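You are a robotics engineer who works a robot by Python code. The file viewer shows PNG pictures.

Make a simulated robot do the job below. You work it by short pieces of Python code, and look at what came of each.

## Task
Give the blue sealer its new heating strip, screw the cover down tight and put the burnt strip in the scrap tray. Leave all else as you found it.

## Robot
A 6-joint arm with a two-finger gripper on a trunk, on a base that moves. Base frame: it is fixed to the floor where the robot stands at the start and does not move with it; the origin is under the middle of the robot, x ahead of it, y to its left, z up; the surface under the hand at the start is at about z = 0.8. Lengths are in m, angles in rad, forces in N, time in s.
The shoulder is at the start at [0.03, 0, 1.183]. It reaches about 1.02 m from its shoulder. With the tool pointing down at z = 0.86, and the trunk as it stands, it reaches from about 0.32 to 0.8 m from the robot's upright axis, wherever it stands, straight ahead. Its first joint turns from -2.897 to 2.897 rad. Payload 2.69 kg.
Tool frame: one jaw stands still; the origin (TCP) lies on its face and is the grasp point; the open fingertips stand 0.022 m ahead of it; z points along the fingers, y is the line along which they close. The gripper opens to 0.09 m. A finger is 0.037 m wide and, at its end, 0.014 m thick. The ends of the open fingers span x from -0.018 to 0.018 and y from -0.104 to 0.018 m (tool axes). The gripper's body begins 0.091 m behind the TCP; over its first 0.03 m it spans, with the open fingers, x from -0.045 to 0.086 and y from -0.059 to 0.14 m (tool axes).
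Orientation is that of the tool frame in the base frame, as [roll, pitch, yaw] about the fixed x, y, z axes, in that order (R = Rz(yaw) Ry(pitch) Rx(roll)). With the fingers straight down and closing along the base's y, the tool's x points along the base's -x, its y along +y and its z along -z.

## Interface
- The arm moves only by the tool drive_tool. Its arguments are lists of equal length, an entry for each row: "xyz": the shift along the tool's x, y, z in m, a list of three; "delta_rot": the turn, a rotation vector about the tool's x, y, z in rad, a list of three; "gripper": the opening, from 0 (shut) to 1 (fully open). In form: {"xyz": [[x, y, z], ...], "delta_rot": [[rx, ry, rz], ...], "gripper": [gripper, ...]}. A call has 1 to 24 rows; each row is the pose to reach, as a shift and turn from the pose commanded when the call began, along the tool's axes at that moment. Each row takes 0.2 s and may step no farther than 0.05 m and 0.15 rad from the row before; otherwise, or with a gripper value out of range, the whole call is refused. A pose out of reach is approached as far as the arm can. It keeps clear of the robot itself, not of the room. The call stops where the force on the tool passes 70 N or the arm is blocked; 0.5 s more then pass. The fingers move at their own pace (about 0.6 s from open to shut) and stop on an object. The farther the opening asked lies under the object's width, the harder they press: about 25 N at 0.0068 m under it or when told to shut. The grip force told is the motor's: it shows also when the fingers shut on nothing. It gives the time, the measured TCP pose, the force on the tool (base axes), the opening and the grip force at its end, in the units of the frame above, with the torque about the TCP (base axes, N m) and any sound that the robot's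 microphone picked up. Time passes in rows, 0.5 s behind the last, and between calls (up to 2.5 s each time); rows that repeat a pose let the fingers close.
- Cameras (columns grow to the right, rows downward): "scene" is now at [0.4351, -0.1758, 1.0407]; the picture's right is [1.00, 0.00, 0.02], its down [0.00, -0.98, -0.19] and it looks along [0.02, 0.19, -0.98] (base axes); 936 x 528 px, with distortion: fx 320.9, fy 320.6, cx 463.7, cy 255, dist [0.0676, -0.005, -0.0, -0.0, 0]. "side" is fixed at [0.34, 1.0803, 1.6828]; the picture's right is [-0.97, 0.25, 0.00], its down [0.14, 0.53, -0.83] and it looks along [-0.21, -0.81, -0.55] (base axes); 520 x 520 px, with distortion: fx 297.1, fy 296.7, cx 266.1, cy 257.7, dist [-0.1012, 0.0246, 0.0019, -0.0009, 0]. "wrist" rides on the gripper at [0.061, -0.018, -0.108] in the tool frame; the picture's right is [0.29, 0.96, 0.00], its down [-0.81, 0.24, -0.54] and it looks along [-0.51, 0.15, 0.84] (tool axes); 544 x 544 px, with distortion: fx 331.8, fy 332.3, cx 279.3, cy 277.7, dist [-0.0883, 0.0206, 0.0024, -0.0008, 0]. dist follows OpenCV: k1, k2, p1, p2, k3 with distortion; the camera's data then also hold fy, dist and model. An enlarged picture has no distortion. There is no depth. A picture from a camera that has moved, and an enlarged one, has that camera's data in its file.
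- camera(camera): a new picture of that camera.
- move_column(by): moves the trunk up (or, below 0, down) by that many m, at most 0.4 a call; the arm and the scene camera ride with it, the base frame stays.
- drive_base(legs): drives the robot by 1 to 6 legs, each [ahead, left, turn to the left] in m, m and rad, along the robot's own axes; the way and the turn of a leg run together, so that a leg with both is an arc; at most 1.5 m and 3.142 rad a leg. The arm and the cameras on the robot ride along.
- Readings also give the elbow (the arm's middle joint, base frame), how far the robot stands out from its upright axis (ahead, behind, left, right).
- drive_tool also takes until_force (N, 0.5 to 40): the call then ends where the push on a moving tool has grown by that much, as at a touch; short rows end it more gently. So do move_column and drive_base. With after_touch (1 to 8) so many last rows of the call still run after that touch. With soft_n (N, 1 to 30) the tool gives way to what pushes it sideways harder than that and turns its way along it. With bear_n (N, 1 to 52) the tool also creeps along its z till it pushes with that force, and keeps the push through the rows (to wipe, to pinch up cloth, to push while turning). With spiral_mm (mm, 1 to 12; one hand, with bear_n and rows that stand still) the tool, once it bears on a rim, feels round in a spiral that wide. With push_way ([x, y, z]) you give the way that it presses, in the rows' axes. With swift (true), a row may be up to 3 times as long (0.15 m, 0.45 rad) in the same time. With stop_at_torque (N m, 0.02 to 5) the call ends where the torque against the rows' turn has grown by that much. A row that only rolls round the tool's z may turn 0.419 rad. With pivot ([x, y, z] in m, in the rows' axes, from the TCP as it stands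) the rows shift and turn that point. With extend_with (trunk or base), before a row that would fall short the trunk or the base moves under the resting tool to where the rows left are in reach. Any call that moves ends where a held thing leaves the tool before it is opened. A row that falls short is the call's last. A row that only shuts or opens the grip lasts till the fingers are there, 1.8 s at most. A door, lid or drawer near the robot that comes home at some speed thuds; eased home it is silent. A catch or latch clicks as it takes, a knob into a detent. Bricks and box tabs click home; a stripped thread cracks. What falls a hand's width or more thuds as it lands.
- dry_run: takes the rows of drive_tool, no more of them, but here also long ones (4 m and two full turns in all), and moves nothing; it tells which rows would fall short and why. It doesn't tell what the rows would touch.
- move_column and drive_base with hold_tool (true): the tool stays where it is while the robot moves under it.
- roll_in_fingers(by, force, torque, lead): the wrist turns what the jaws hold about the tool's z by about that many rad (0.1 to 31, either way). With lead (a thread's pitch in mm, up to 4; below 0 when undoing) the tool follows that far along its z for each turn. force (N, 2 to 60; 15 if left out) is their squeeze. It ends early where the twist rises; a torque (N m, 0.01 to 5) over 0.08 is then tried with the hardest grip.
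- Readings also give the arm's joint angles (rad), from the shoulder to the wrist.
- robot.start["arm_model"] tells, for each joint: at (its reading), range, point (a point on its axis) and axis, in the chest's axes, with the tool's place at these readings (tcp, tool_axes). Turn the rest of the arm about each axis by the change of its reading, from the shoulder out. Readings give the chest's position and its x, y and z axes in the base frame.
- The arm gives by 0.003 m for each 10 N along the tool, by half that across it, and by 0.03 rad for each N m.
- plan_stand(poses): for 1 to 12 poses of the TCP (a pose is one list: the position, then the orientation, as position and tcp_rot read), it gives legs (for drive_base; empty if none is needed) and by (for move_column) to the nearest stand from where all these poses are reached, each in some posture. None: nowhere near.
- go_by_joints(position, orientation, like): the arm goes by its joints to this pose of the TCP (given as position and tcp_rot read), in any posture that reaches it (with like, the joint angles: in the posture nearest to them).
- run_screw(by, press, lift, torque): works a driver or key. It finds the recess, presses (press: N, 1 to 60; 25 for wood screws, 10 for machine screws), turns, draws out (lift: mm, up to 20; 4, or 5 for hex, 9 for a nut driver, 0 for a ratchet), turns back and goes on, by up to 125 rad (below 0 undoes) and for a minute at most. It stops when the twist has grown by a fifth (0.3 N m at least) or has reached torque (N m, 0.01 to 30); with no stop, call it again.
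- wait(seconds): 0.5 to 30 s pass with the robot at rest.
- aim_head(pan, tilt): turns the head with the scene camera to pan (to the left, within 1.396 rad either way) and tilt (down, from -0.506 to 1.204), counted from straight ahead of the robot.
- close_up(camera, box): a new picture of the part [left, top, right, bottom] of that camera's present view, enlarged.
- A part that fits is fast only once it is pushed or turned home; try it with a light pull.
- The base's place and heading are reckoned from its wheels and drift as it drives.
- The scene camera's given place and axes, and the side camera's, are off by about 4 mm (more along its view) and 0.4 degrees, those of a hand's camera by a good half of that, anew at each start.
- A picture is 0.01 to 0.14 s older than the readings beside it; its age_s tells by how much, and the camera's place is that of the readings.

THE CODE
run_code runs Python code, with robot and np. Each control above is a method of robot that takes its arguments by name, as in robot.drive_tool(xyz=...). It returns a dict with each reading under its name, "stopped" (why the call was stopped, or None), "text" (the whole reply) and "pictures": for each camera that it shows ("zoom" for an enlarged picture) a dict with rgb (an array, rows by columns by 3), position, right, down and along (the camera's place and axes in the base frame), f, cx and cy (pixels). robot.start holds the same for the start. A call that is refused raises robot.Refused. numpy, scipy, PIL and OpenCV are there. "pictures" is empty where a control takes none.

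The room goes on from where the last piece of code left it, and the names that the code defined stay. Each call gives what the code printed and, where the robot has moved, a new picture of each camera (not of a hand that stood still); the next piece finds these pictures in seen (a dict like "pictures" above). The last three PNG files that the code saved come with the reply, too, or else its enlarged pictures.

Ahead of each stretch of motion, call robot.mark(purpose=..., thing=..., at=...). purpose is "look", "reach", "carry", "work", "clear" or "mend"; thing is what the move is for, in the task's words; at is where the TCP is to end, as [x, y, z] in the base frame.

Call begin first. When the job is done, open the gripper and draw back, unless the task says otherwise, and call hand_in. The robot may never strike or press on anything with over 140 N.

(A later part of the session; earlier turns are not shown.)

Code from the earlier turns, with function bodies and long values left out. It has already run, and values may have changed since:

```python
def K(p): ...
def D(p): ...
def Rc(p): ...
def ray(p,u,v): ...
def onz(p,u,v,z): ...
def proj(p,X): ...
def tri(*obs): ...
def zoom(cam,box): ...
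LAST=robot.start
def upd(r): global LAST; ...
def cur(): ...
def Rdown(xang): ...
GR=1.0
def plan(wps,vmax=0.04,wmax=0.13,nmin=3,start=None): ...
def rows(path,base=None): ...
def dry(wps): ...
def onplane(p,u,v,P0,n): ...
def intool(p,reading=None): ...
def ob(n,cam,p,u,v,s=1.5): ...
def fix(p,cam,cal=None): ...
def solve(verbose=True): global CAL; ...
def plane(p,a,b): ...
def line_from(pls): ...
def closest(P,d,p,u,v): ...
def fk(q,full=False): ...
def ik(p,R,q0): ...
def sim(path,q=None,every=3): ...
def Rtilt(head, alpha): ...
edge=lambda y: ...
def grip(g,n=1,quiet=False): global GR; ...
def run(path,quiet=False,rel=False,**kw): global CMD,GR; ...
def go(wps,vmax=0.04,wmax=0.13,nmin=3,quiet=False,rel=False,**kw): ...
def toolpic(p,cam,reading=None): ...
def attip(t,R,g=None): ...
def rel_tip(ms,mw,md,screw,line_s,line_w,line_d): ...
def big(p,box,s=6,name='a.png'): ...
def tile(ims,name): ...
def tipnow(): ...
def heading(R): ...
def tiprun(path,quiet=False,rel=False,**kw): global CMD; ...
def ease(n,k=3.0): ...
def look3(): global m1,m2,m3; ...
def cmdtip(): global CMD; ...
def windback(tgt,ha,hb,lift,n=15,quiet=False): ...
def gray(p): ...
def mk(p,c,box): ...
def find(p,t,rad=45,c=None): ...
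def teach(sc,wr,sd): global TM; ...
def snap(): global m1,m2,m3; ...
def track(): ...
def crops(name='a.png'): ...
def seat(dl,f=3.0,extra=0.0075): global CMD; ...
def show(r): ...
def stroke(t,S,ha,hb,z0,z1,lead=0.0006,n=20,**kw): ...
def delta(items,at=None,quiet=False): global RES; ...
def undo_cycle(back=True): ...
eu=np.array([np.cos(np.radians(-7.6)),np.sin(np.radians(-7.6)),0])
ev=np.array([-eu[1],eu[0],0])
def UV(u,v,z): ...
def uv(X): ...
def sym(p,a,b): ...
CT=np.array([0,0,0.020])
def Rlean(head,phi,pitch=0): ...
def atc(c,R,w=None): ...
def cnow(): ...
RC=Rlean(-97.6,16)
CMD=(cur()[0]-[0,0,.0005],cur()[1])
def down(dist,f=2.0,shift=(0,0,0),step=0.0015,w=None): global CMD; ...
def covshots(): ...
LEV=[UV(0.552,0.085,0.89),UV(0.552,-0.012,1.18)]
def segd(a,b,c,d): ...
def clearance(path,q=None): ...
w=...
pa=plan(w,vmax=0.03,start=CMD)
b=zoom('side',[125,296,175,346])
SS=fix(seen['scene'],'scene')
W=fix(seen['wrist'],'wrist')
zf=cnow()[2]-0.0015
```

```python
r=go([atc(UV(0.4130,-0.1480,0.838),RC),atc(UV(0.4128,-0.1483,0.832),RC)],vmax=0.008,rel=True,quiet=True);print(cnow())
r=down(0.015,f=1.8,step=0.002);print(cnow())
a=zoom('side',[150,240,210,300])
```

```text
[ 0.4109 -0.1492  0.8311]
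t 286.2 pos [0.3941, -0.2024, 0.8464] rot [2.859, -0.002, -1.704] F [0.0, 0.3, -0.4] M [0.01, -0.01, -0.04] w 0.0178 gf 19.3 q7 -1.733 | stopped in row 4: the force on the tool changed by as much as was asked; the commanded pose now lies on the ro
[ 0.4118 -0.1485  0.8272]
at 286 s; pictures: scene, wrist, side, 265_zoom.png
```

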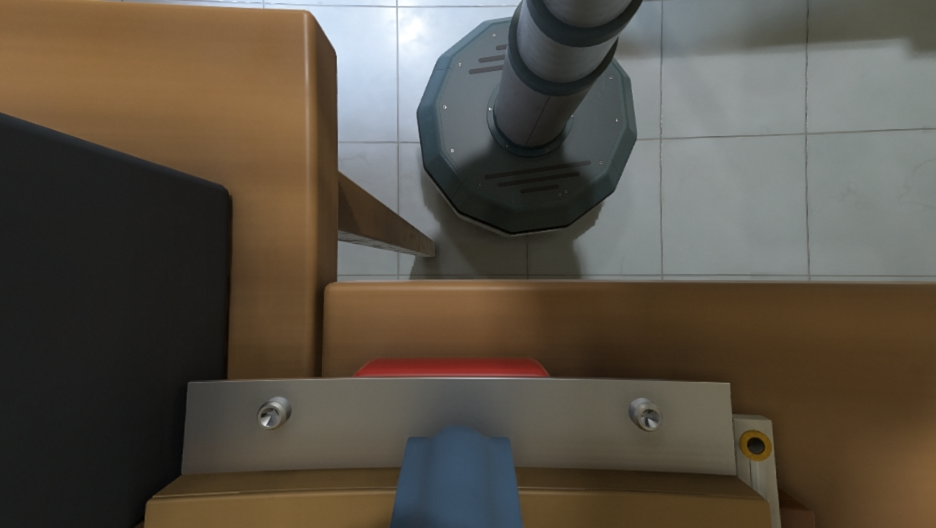

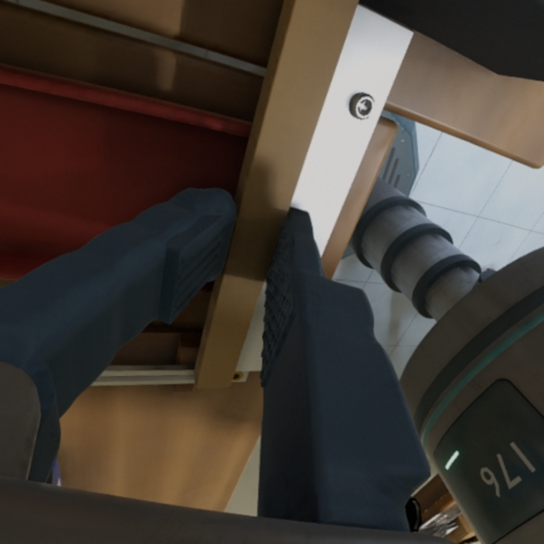

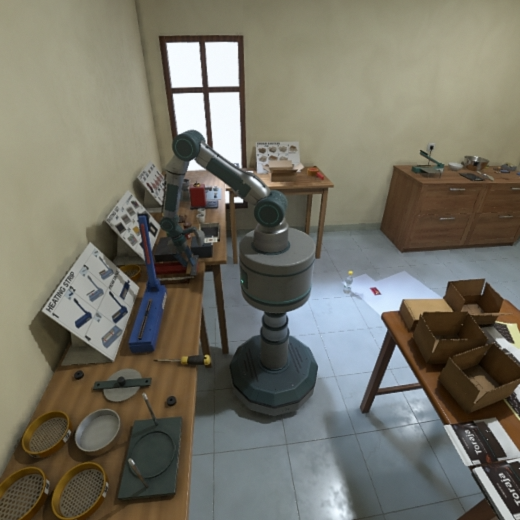

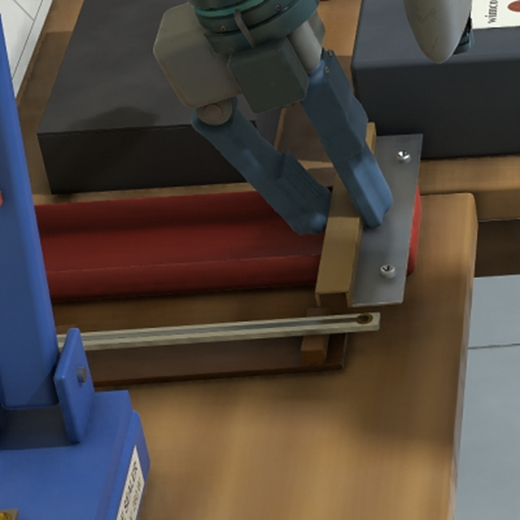

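```python
COVPARK=cur();COVPARKCMD=CMD
robot.mark(purpose='clear',thing='cover',at=(cur()[0]+[0,0,.03]).tolist())
p0,R0=CMD
r=run([(p0,R0,0.0175/.09),(p0-eu*.0005,R0,0.021/.09),(p0-eu*.002+[0,0,.001],R0,0.025/.09),(p0-eu*.003+[0,0,.004],R0,0.026/.09),(p0-eu*.003+[0,0,.012],R0,0.026/.09),(p0-eu*.003+[0,0,.024],R0,0.026/.09)])
a=zoom('side',[150,240,210,300])
RB=Rlean(-97.6,17)
w=[atc(UV(0.398,-0.11,0.868),RC),atc(UV(0.383,-0.02,0.875),RC),atc(UV(0.392,0.12,0.89),RC),atc(UV(0.46,0.21,0.905),RB,0.02),atc(UV(0.538,0.237,0.897),RB,0.0175),atc(UV(0.5415,0.237,0.877),RB,0.0175)]
pa=plan(w,start=CMD);clearance(pa)
robot.mark(purpose='reach',thing='burnt strip',at=atc(UV(0.5435,0.237,0.862),RB)[0].tolist())
r=run(pa);print(cnow())
g1=zoom('wrist',[130,160,335,365]);g2=zoom('side',[125,296,175,346])
```

```text
t 288.3 pos [0.3892, -0.2028, 0.8708] rot [2.86, 0.0, -1.7] F [-0.5, -0.2, 0.0] M [-0.03, -0.01, 0.0] w 0.0262 gf 0.2 q7 -1.754 | 
lever clearance {'forearm': (0.033, 3), 'wrist': (0.031, 3), 'body': (0.039, 5), 'head': (0.117, 13), 'neck': (0.076, 4), 'cam': (0.054, 8), 'finger': (0.065, 5)} max dq 0.18 q end [-0.24  0.96  0.    1.46  0.13  0.99 -1.28]
t 292.2 pos [0.5715, 0.166, 0.8943] rot [2.847, 0.001, -1.698] F [-0.7, -0.6, -0.7] M [-0.02, 0.0, -0.01] w 0.0181 gf 0.2 q7 -1.279 | 
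[0.5387 0.2401 0.8752]
at 292 s; pictures: scene, wrist, side, 268_zoom.png, 270_zoom.png, 271_zoom.png
```

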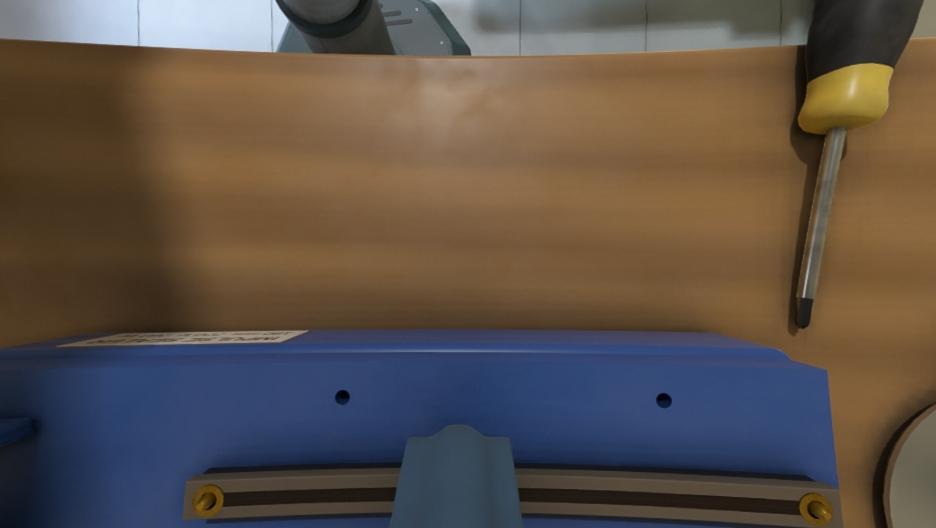

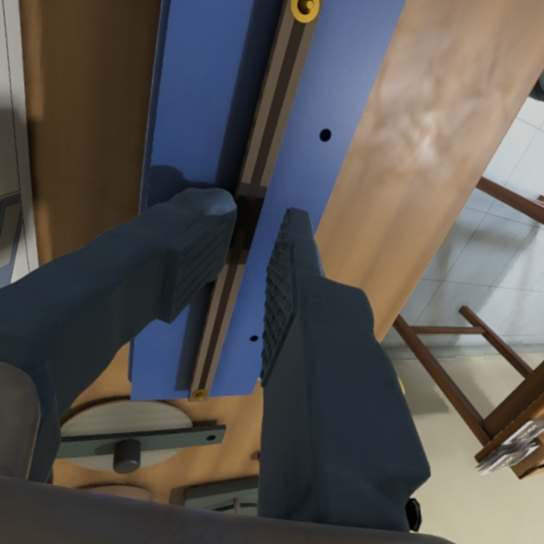

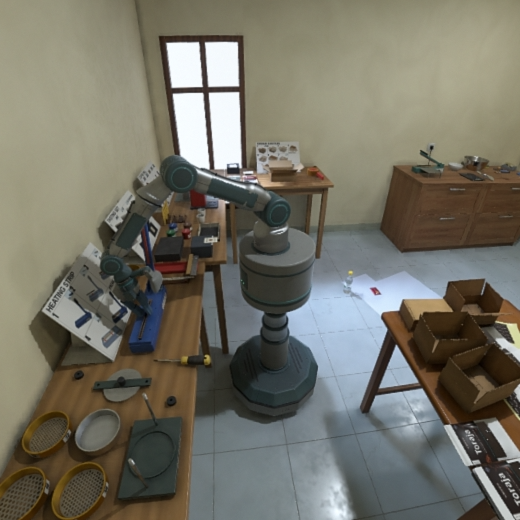

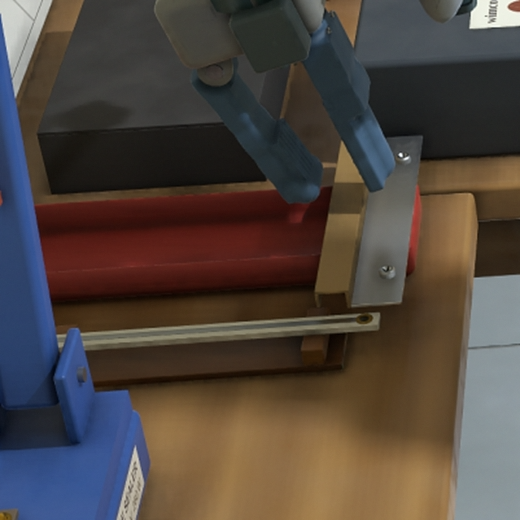

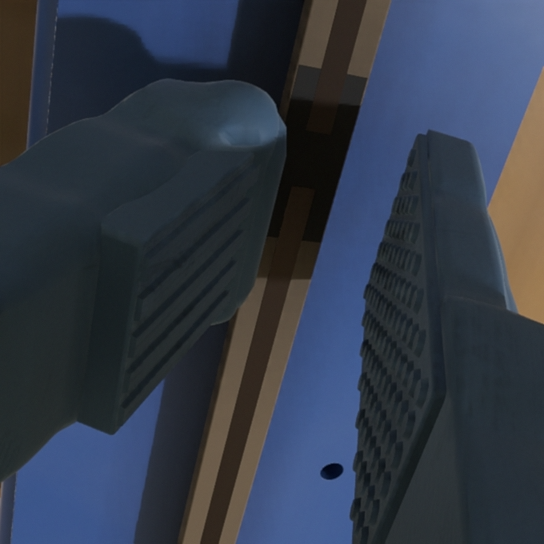

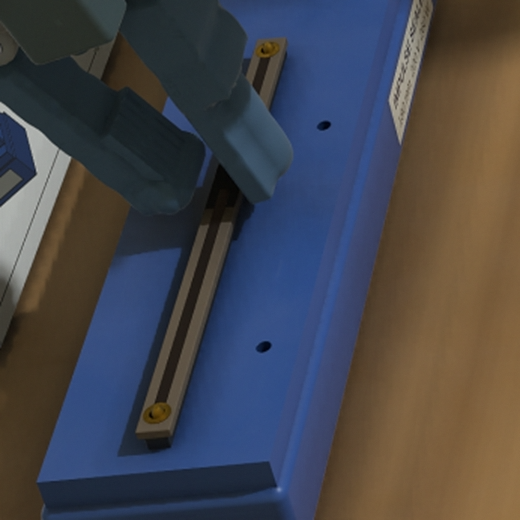

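```python
HOLEREF=dict(seen);RD9=LAST
CMD=None
r=go([atc(UV(0.5422,0.2375,0.872),RB),atc(UV(0.5430,0.237,0.868),RB)],vmax=0.005,rel=True,quiet=True);print(cnow())
e=0.5432-cnow()[0]
r=down(0.0105,f=3,shift=eu*e);print(cnow())
g1=zoom('wrist',[130,160,335,365]);g2=zoom('side',[125,296,175,346])
```

```text
[0.5449 0.2355 0.8705]
t 295.9 pos [0.5758, 0.1577, 0.88] rot [2.84, -0.001, -1.707] F [-0.4, 0.7, 1.7] M [0.01, -0.03, 0.0] w 0.018 gf 0.1 q7 -1.286 | stopped in row 7: the force on the tool changed by as much as was asked; the commanded pose now lies on the ro
[0.5439 0.2325 0.8609]
at 296 s; pictures: scene, wrist, side, 275_zoom.png, 276_zoom.png
```

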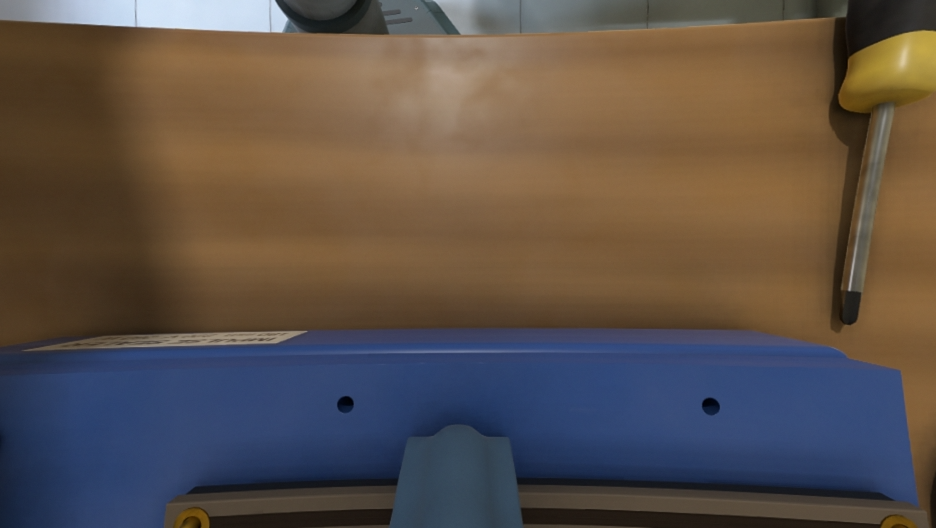

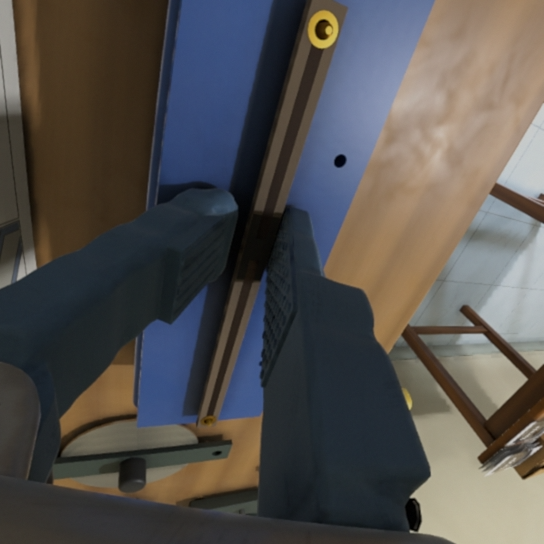

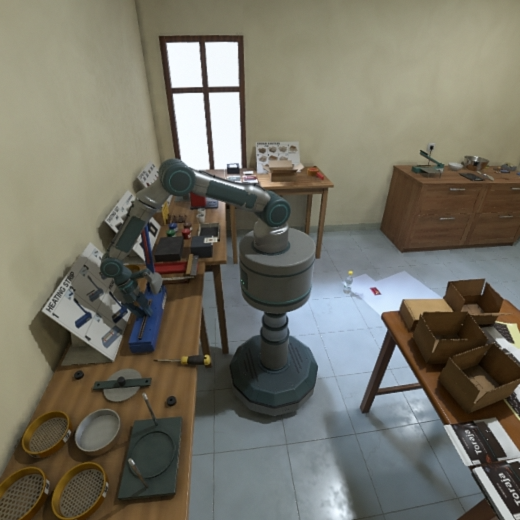

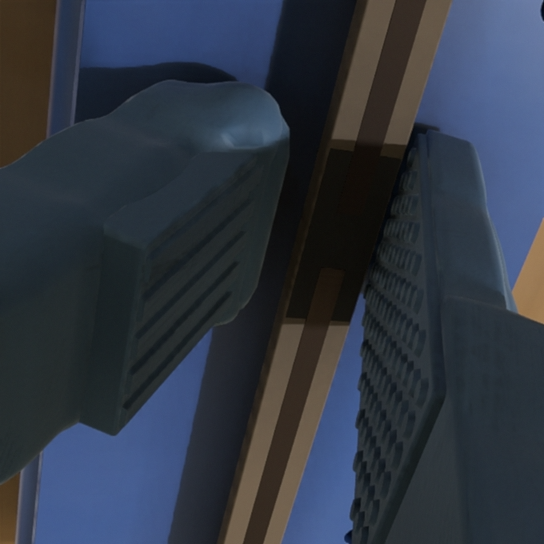

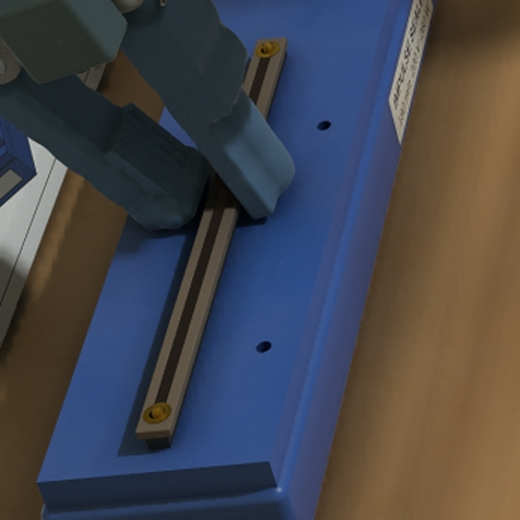

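```python
r=grip(0.007/.09);print(cnow())
g1=zoom('wrist',[130,160,335,365]);g2=zoom('side',[125,296,175,346])
```

```text
t 296.6 pos [0.5761, 0.1574, 0.8795] rot [2.841, -0.001, -1.702] F [3.3, 0.5, -0.2] M [-0.01, -0.05, 0.0] w 0.0097 gf 13.9 q7 -1.288 | 
  > mean force: [1.14, 0.22, 0.65]
[0.5443 0.2322 0.8604]
at 297 s; pictures: scene, wrist, side, 279_zoom.png, 280_zoom.png
```

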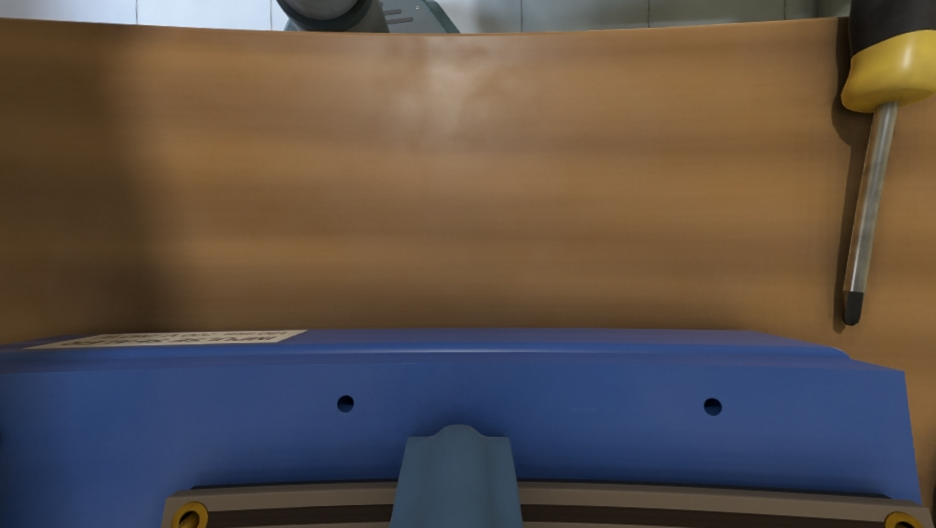

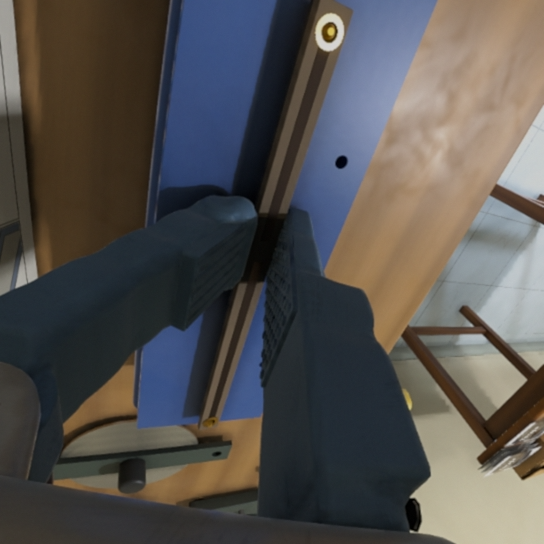

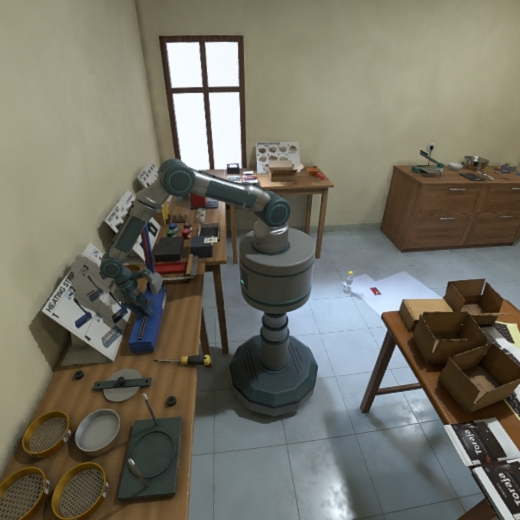

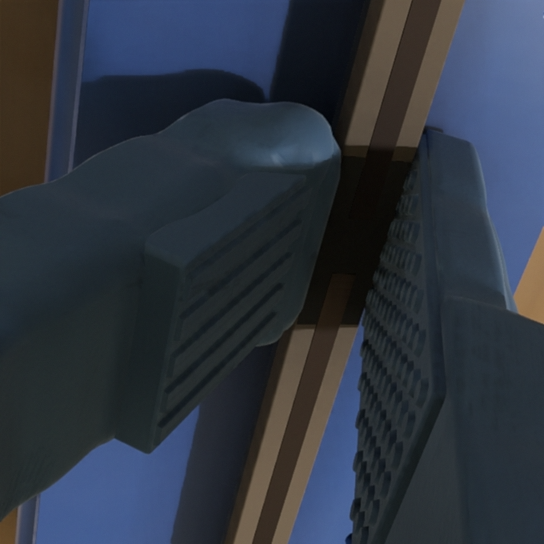

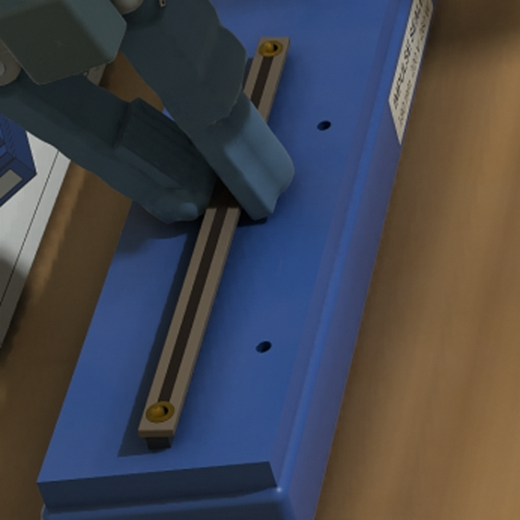

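```python
STRIPGRIP=cur();STRIPREF=dict(seen);RD10=LAST
RT=Rlean(-187.6,17)
robot.mark(purpose='carry',thing='burnt strip to the scrap tray',at=atc(UV(0.496,-0.139,0.812),RT)[0].tolist())
p0,R0=CMD;sh=eu*0.0018-ev*0.0007
r=run([(p0+sh*min(1,z/.003)+[0,0,z],R0,GR) for z in (.0015,.0035,.006,.009,.012,.016)],until_force=8);print(cnow())
g1=zoom('wrist',[130,160,335,365]);g2=zoom('side',[125,296,175,346])
```

```text
t 298.2 pos [0.5783, 0.1586, 0.8944] rot [2.84, -0.001, -1.707] F [0.9, 0.3, 0.0] M [0.0, 0.04, 0.0] w 0.0097 gf 13.8 q7 -1.283 | 
[0.5463 0.2337 0.8753]
at 298 s; pictures: scene, wrist, side, 283_zoom.png, 284_zoom.png
```

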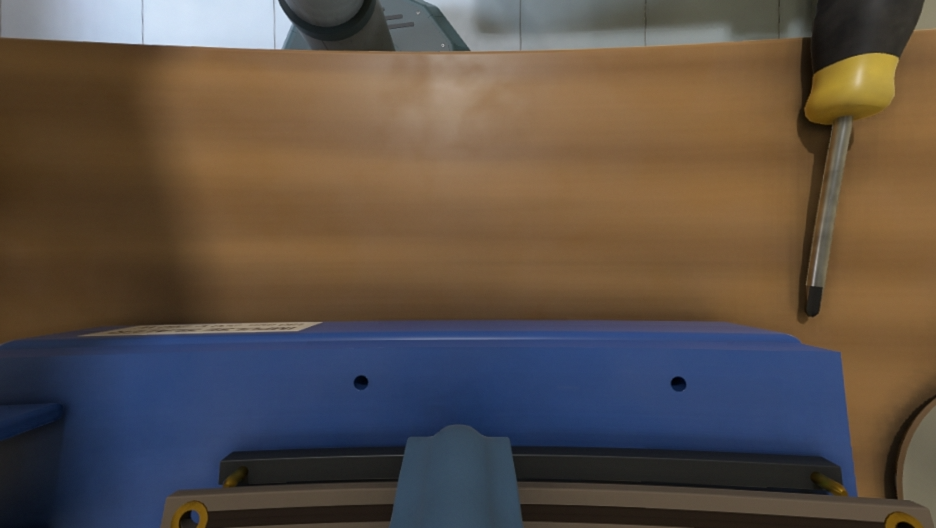

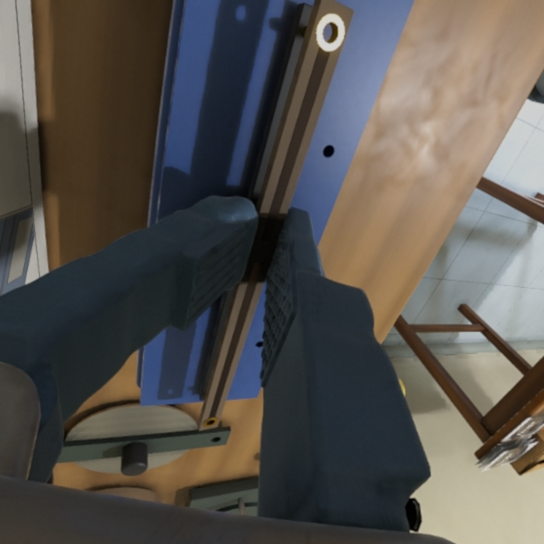

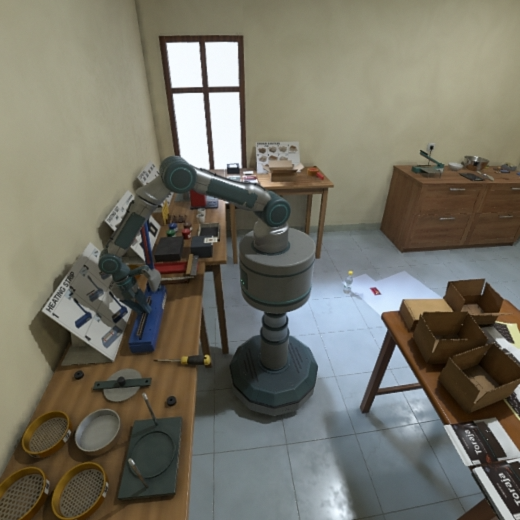

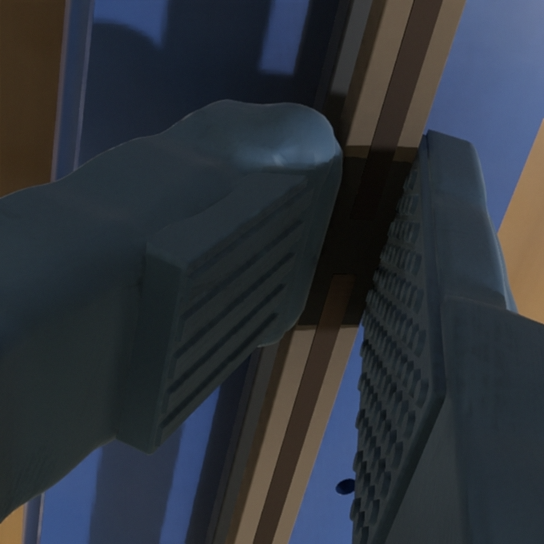

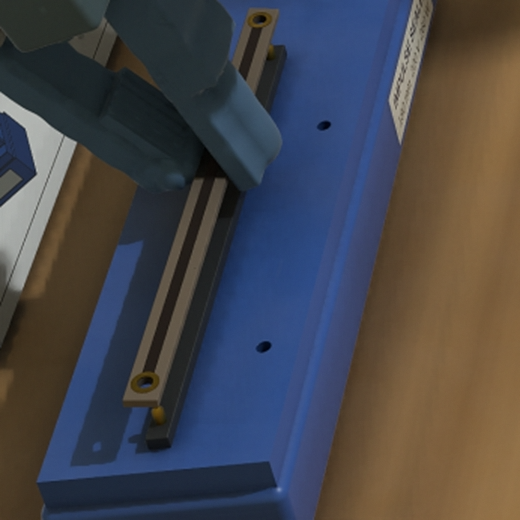

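```python
CMD=None;RT=Rlean(-187.6,13,-9)
w=[atc(UV(0.538,0.235,0.897),RB),atc(UV(0.46,0.21,0.905),RB),atc(UV(0.39,0.12,0.89),RB),atc(UV(0.382,-0.02,0.885),Rlean(-108,16)),atc(UV(0.43,-0.11,0.885),Rlean(-152,15,-5)),atc(UV(0.51,-0.136,0.875),Rlean(-184,13,-9)),atc(UV(0.524,-0.137,0.852),RT)]
pa=plan(w,vmax=0.035,wmax=0.11);clearance(pa)
print(np.array([np.r_[uv(p+R@[.082,-.005,.012]),uv(p+R@[-.129,-.005,.012])] for p,R,g in pa])[10::2].round(3))
r=run(pa);print(cnow())
a=zoom('side',[135,235,205,305]);PINSIDE=zoom('side',[125,296,175,346])
```

```text
lever clearance {'forearm': (0.033, 9), 'wrist': (0.031, 9), 'body': (0.038, 8), 'head': (0.048, 23), 'neck': (0.075, 8), 'cam': (0.055, 4), 'finger': (0.064, 7)} max dq 0.15 q end [ 0.55  0.81  0.    1.95  0.71  0.43 -1.09]
[[ 0.374 -0.103  0.891  0.413  0.104  0.891]
 [ 0.365 -0.134  0.889  0.448  0.06   0.894]
 [ 0.363 -0.153  0.887  0.485  0.019  0.898]
 [ 0.365 -0.162  0.885  0.521 -0.021  0.901]
 [ 0.372 -0.164  0.883  0.555 -0.06   0.904]
 [ 0.395 -0.159  0.879  0.594 -0.097  0.905]
 [ 0.425 -0.149  0.87   0.633 -0.131  0.902]
 [ 0.442 -0.144  0.846  0.65  -0.144  0.879]]
t 304.7 pos [0.4975, -0.2066, 0.8685] rot [2.91, 0.155, 3.01] F [0.2, -0.6, 0.0] M [0.02, 0.04, -0.05] w 0.0097 gf 13.4 q7 -1.108 | 
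[ 0.5235 -0.1344  0.8493]
at 305 s; pictures: scene, wrist, side, 288_zoom.png, 289_zoom.png
```

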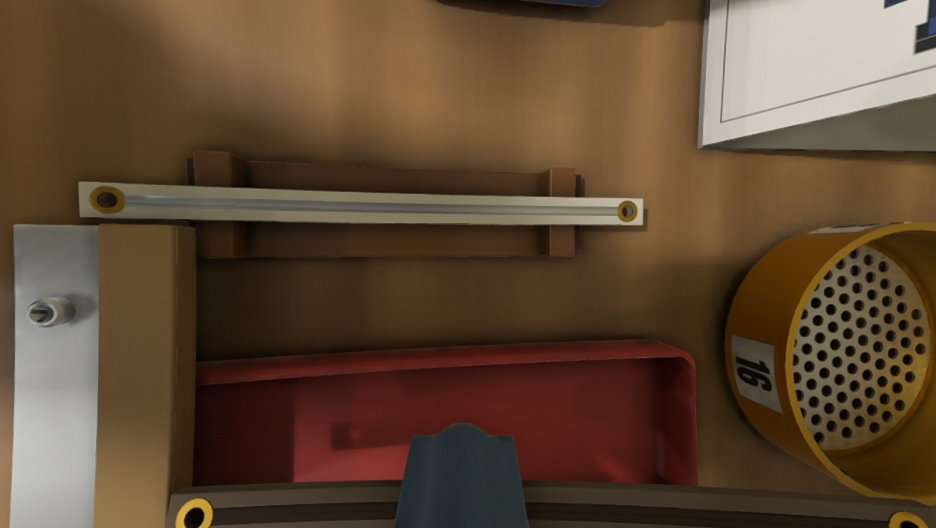

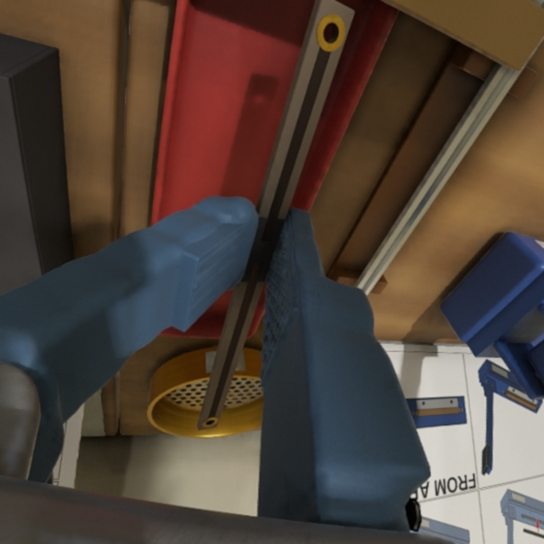

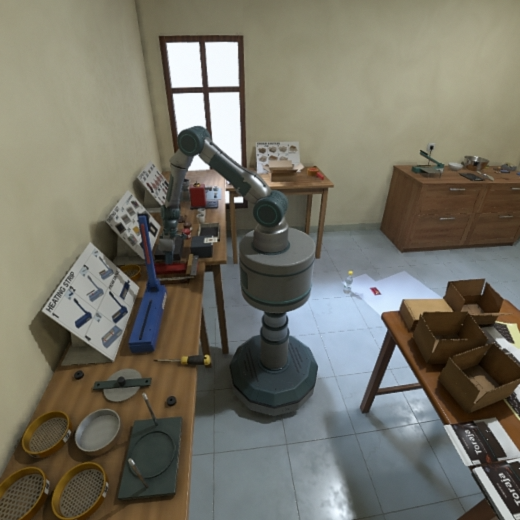

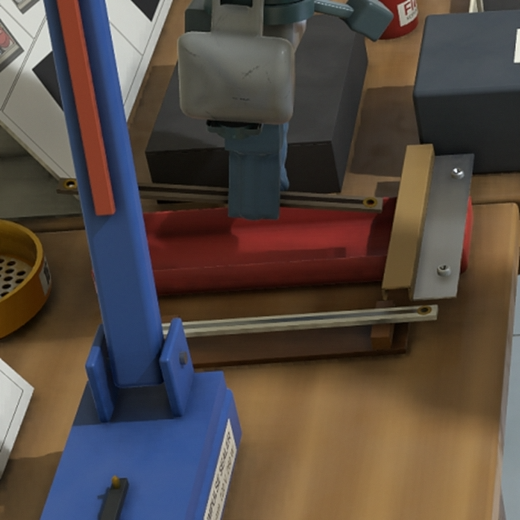

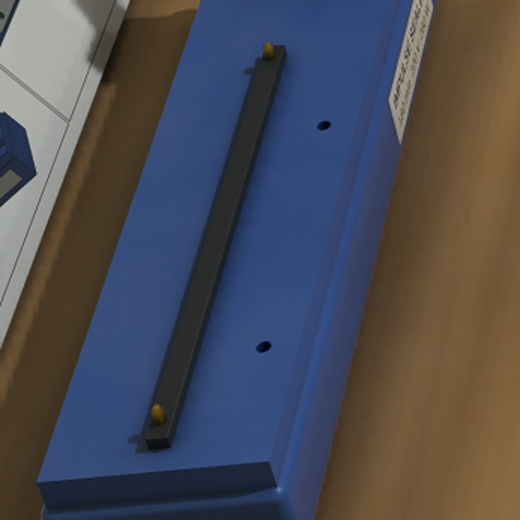

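```python
SS=fix(seen['scene'],'scene');W=fix(seen['wrist'],'wrist');A=fix(a,'side')
for n,(p,u,v,z) in dict(hood=(SS,176,227,.836),hood2=(SS,170,480,.836),rimN=(SS,450,360,.823),rimN2=(SS,650,357,.823),rimF=(SS,693,420,.823),rimS=(W,166,130,.823),sieve=(SS,787,380,.84),sieveb=(SS,724,330,.80),eyeA=(SS,107,199,.822),eyeB=(SS,627,211,.822),blk1=(SS,230,165,.818),blk2=(SS,553,180,.818),hoodw=(W,420,25,.836)).items(): print(n,uv(onz(p,u,v,z)))
print('eye near',uv(tri((SS,194,517),(W,331,33),(A,370,201))[0]),'eye far',uv(tri((SS,908,524),(W,210,422),(A,69,184))[0]))
```

```text
hood [ 0.4325 -0.0607  0.836 ]
hood2 [ 0.4319 -0.1405  0.836 ]
rimN [ 0.5216 -0.1135  0.823 ]
rimN2 [ 0.6122 -0.1156  0.823 ]
rimF [ 0.6325 -0.1445  0.823 ]
rimS [ 0.4968 -0.1852  0.823 ]
sieve [ 0.6574 -0.1201  0.84  ]
sieveb [ 0.6728 -0.1105  0.8   ]
eyeA [ 0.4047 -0.0508  0.822 ]
eyeB [ 0.6015 -0.05    0.822 ]
blk1 [ 0.4388 -0.0359  0.818 ]
blk2 [ 0.5685 -0.0361  0.818 ]
hoodw [ 0.4335 -0.1104  0.836 ]
eye near [ 0.4463 -0.1436  0.85  ] eye far [ 0.6406 -0.1423  0.8789]
at 305 s; pictures: none, as the robot has not moved
```

```python
CMD=None
RT2=Rlean(-187.6,10,-1.5)
r=go([atc(UV(0.5275,-0.1345,0.838),RT),atc(UV(0.527,-0.1345,0.818),RT),atc(UV(0.52,-0.1345,0.8145),RT),atc(UV(0.4985,-0.135,0.8135),Rlean(-187.6,11,-8)),atc(UV(0.4965,-0.135,0.8075),RT2)],vmax=0.006,wmax=0.04,rel=True,until_force=4);print(cnow())
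if not r['stopped']:
    robot.mark(purpose='clear',thing='burnt strip',at=(cur()[0]+[0,0,.04]).tolist())
    r=grip(0.015/.09)
a=zoom('side',[135,235,205,305])
```

```text
t 308.7 pos [0.4725, -0.2057, 0.8319] rot [2.969, 0.031, 3.008] F [0.1, 0.4, -0.8] M [-0.03, -0.01, -0.05] w 0.0097 gf 13.5 q7 -0.824 | 
[ 0.4962 -0.138   0.8122]
t 309.3 pos [0.4726, -0.2053, 0.8314] rot [2.969, 0.031, 3.008] F [0.3, 0.3, 0.2] M [0.01, -0.02, 0.01] w 0.0143 gf 0.1 q7 -0.824 | 
  > mean force: [0.41, 0.46, -0.01]
at 309 s; pictures: scene, wrist, side, 293_zoom.png
```

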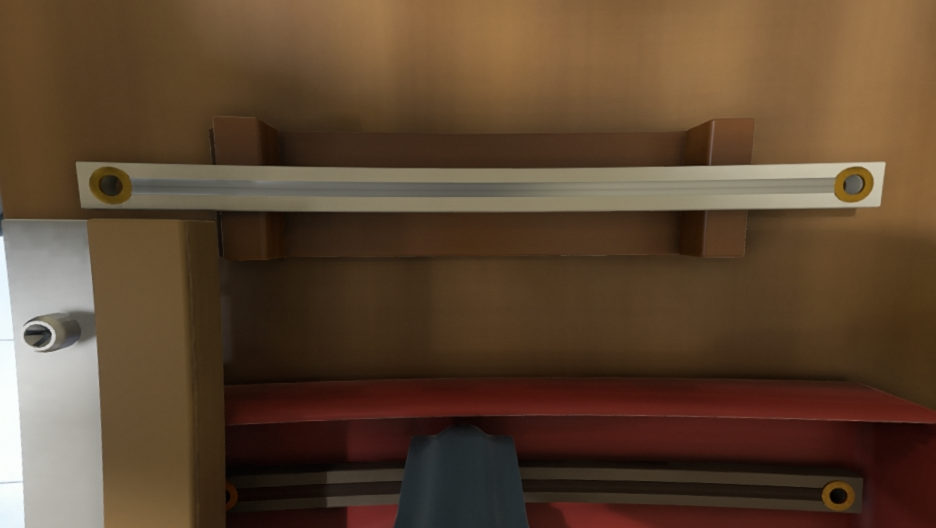

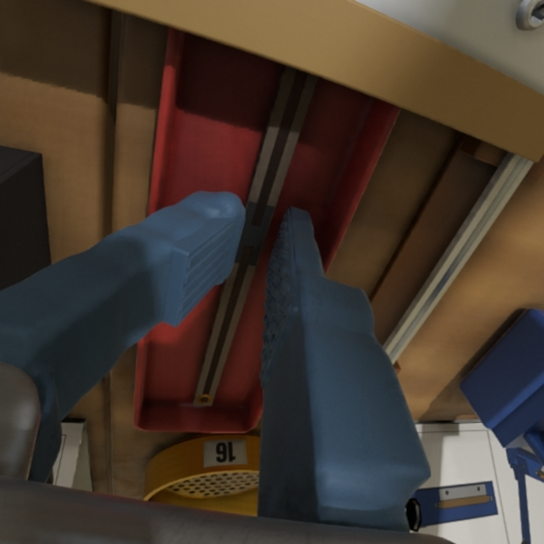

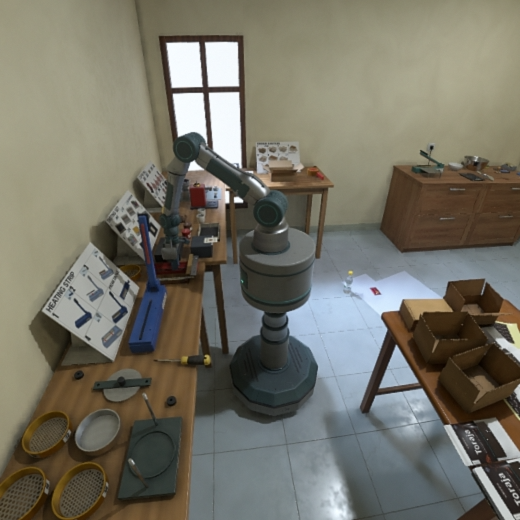

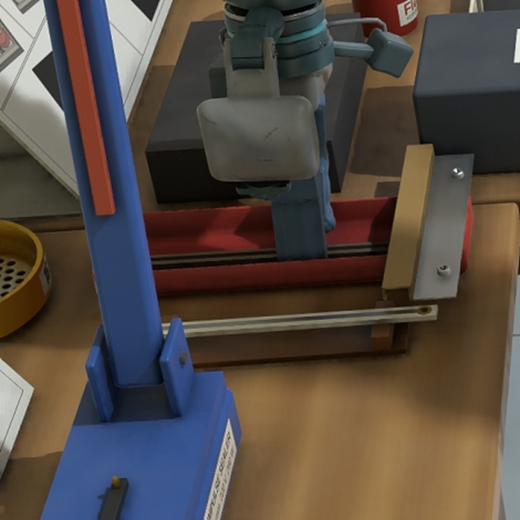

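```python
SS=fix(seen['scene'],'scene')
print(uv(onz(SS,110,184,.822)),uv(onz(SS,854,183,.822)))
RN=Rlean(-187.4,17);CMD=None
w=[atc(UV(0.496,-0.136,0.836),Rlean(-187.6,11,-1),0.016),atc(UV(0.491,-0.10,0.852),Rlean(-187.5,14),0.019),atc(UV(0.4855,-0.045,0.847),RN,0.02),atc(UV(0.485,-0.0375,0.827),RN,0.02)]
pa=plan(w,vmax=0.025);clearance(pa+[atc(UV(0.485,-0.0375,0.81),RN,0.02)])
robot.mark(purpose='reach',thing='new heating strip',at=atc(UV(0.485,-0.0408,0.81),RN)[0].tolist())
r=upd(robot.aim_head(pan=0.0,tilt=0.38))
r=run(pa);print(cnow())
a=zoom('side',[135,235,205,305]);g1=zoom('wrist',[130,160,335,365])
```

```text
[ 0.4039 -0.0506  0.822 ] [ 0.6024 -0.0496  0.822 ]
lever clearance {'forearm': (0.065, 6), 'wrist': (0.075, 6), 'body': (0.121, 6), 'head': (-0.01, 5), 'neck': (0.031, 5), 'cam': (0.153, 6), 'finger': (0.101, 6)} max dq 0.07 q end [ 0.39  0.88  0.    2.01  0.74  0.43 -0.96]
t 312.4 pos [0.474, -0.1063, 0.846] rot [2.845, -0.003, 3.014] F [0.5, 0.4, -0.3] M [-0.01, 0.02, 0.0] w 0.0205 gf 0.0 q7 -0.92 | 
[ 0.4838 -0.0368  0.8269]
at 312 s; pictures: scene, wrist, side, 297_zoom.png, 298_zoom.png
```

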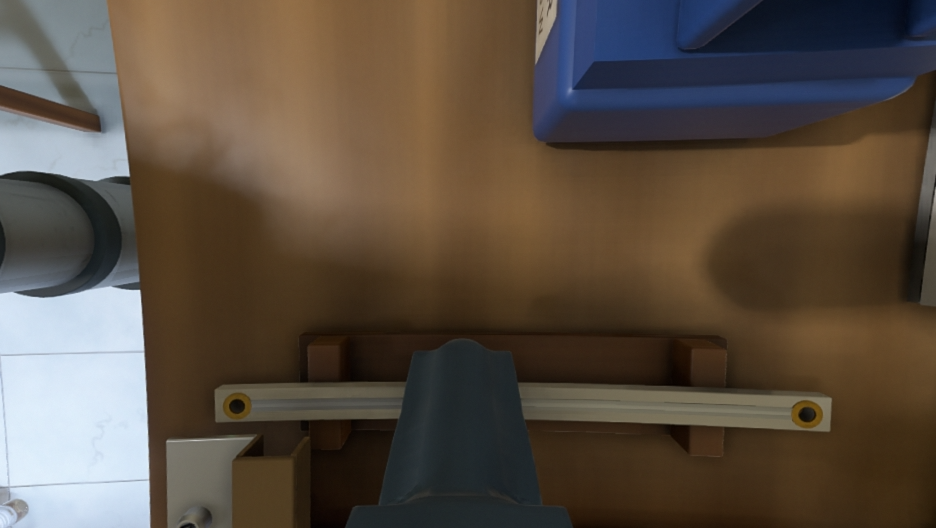

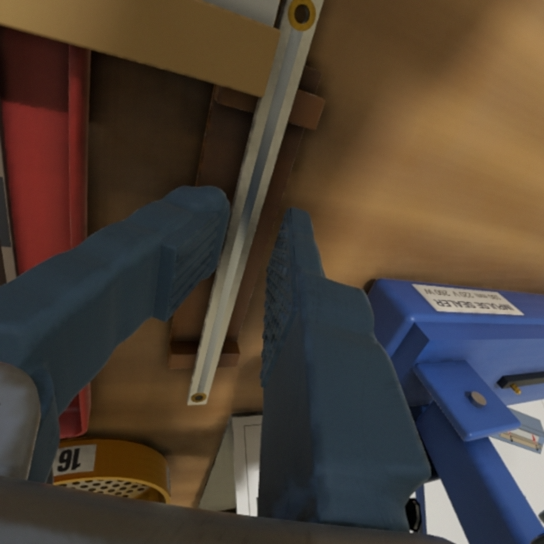

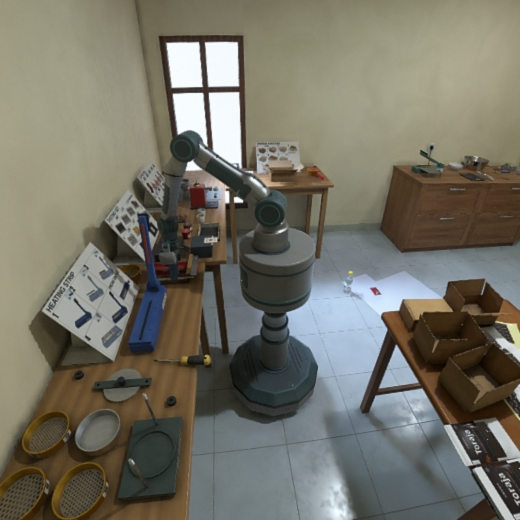

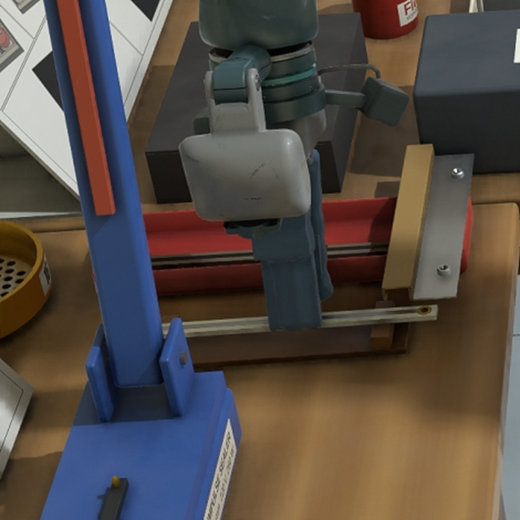

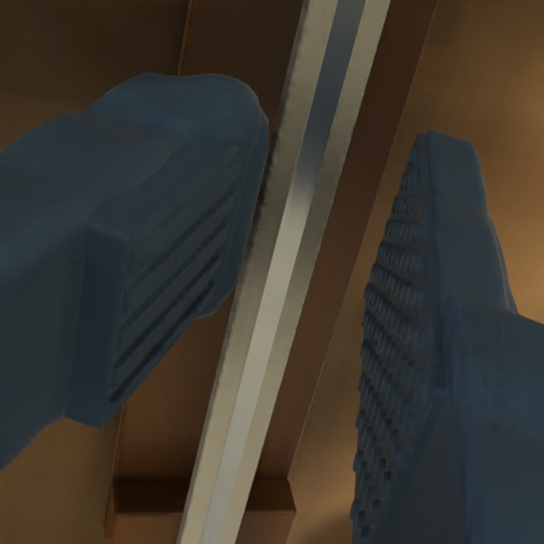

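```python
SS=fix(seen['scene'],'scene');W=fix(seen['wrist'],'wrist')
print(uv(tri((SS,237,406),(W,302,14))[0]),uv(tri((SS,807,414),(W,198.5,397.5))[0]),uv(onz(SS,237,406,.822)),uv(onz(SS,807,414,.822)),uv(onz(W,302,14,.822)),uv(onz(W,198.5,397.5,.822)))
print('cmd',uv(CMD[0]+CMD[1]@CT))
r=go([atc(UV(0.485,-0.0385,0.818),RN,0.02),atc(UV(0.485,-0.0395,0.8105),RN,0.02),atc(UV(0.485,-0.0412,0.8098),RN,0.017)],vmax=0.006,nmin=6);print(cnow())
g1=zoom('wrist',[130,160,335,365])
```

```text
[ 0.4061 -0.0512  0.8224] [ 0.6016 -0.0503  0.8212] [ 0.4048 -0.0511  0.822 ] [ 0.602  -0.0505  0.822 ] [ 0.4069 -0.0517  0.822 ] [ 0.599  -0.0506  0.822 ]
cmd [ 0.485  -0.0375  0.827 ]
t 314.1 pos [0.4749, -0.1099, 0.8289] rot [2.845, -0.003, 3.014] F [-0.4, -0.2, 0.0] M [-0.01, -0.01, -0.03] w 0.0165 gf 0.0 q7 -0.963 | 
[ 0.4852 -0.0403  0.8098]
at 314 s; pictures: scene, wrist, side, 301_zoom.png
```

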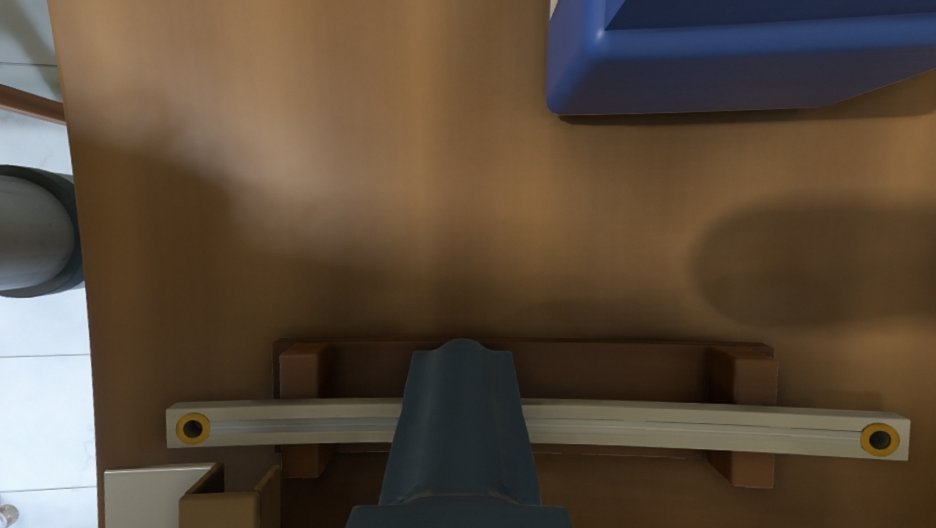

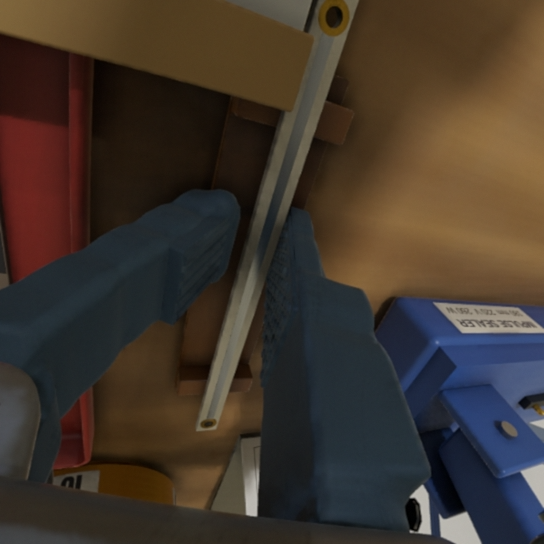

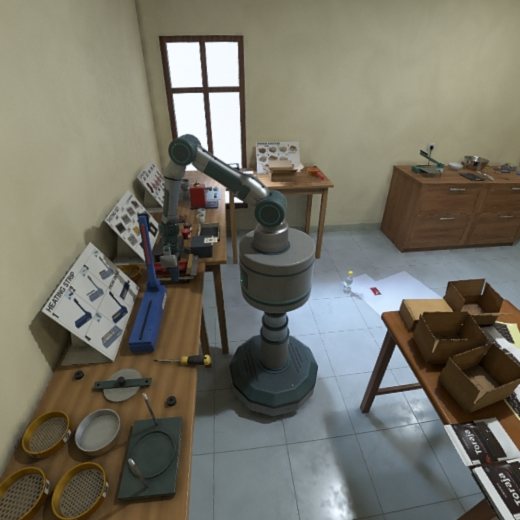

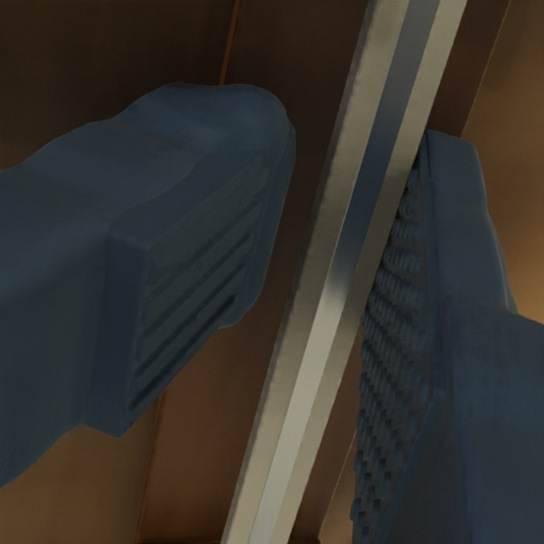

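```python
r=grip(0.0075/.09)
robot.mark(purpose='carry',thing='new heating strip onto the pins',at=atc(UV(0.5435,0.237,0.861),RB)[0].tolist())
p0,R0=CMD
r=run([(p0+ev*0.001*min(1,z/.006)+[0,0,z],R0,GR) for z in (.002,.006,.012,.018,.022)]);print(cnow())
g1=zoom('wrist',[130,160,335,365]);a=zoom('scene',[130,385,280,470]);b=zoom('scene',[786,395,936,480])
```

```text
t 315.2 pos [0.4749, -0.1102, 0.829] rot [2.844, 0.002, 3.015] F [0.0, -0.2, 0.3] M [-0.01, 0.02, 0.0] w 0.0111 gf 11.6 q7 -0.981 | 
  > mean force: [-0.16, 0.04, 0.06]
t 316.6 pos [0.475, -0.1107, 0.85] rot [2.845, -0.004, 3.014] F [-0.5, 0.9, -0.6] M [0.0, 0.02, -0.02] w 0.0111 gf 14.6 q7 -0.908 | 
[ 0.4854 -0.0411  0.8309]
at 317 s; pictures: scene, wrist, side, 305_zoom.png, 306_zoom.png, 307_zoom.png
```

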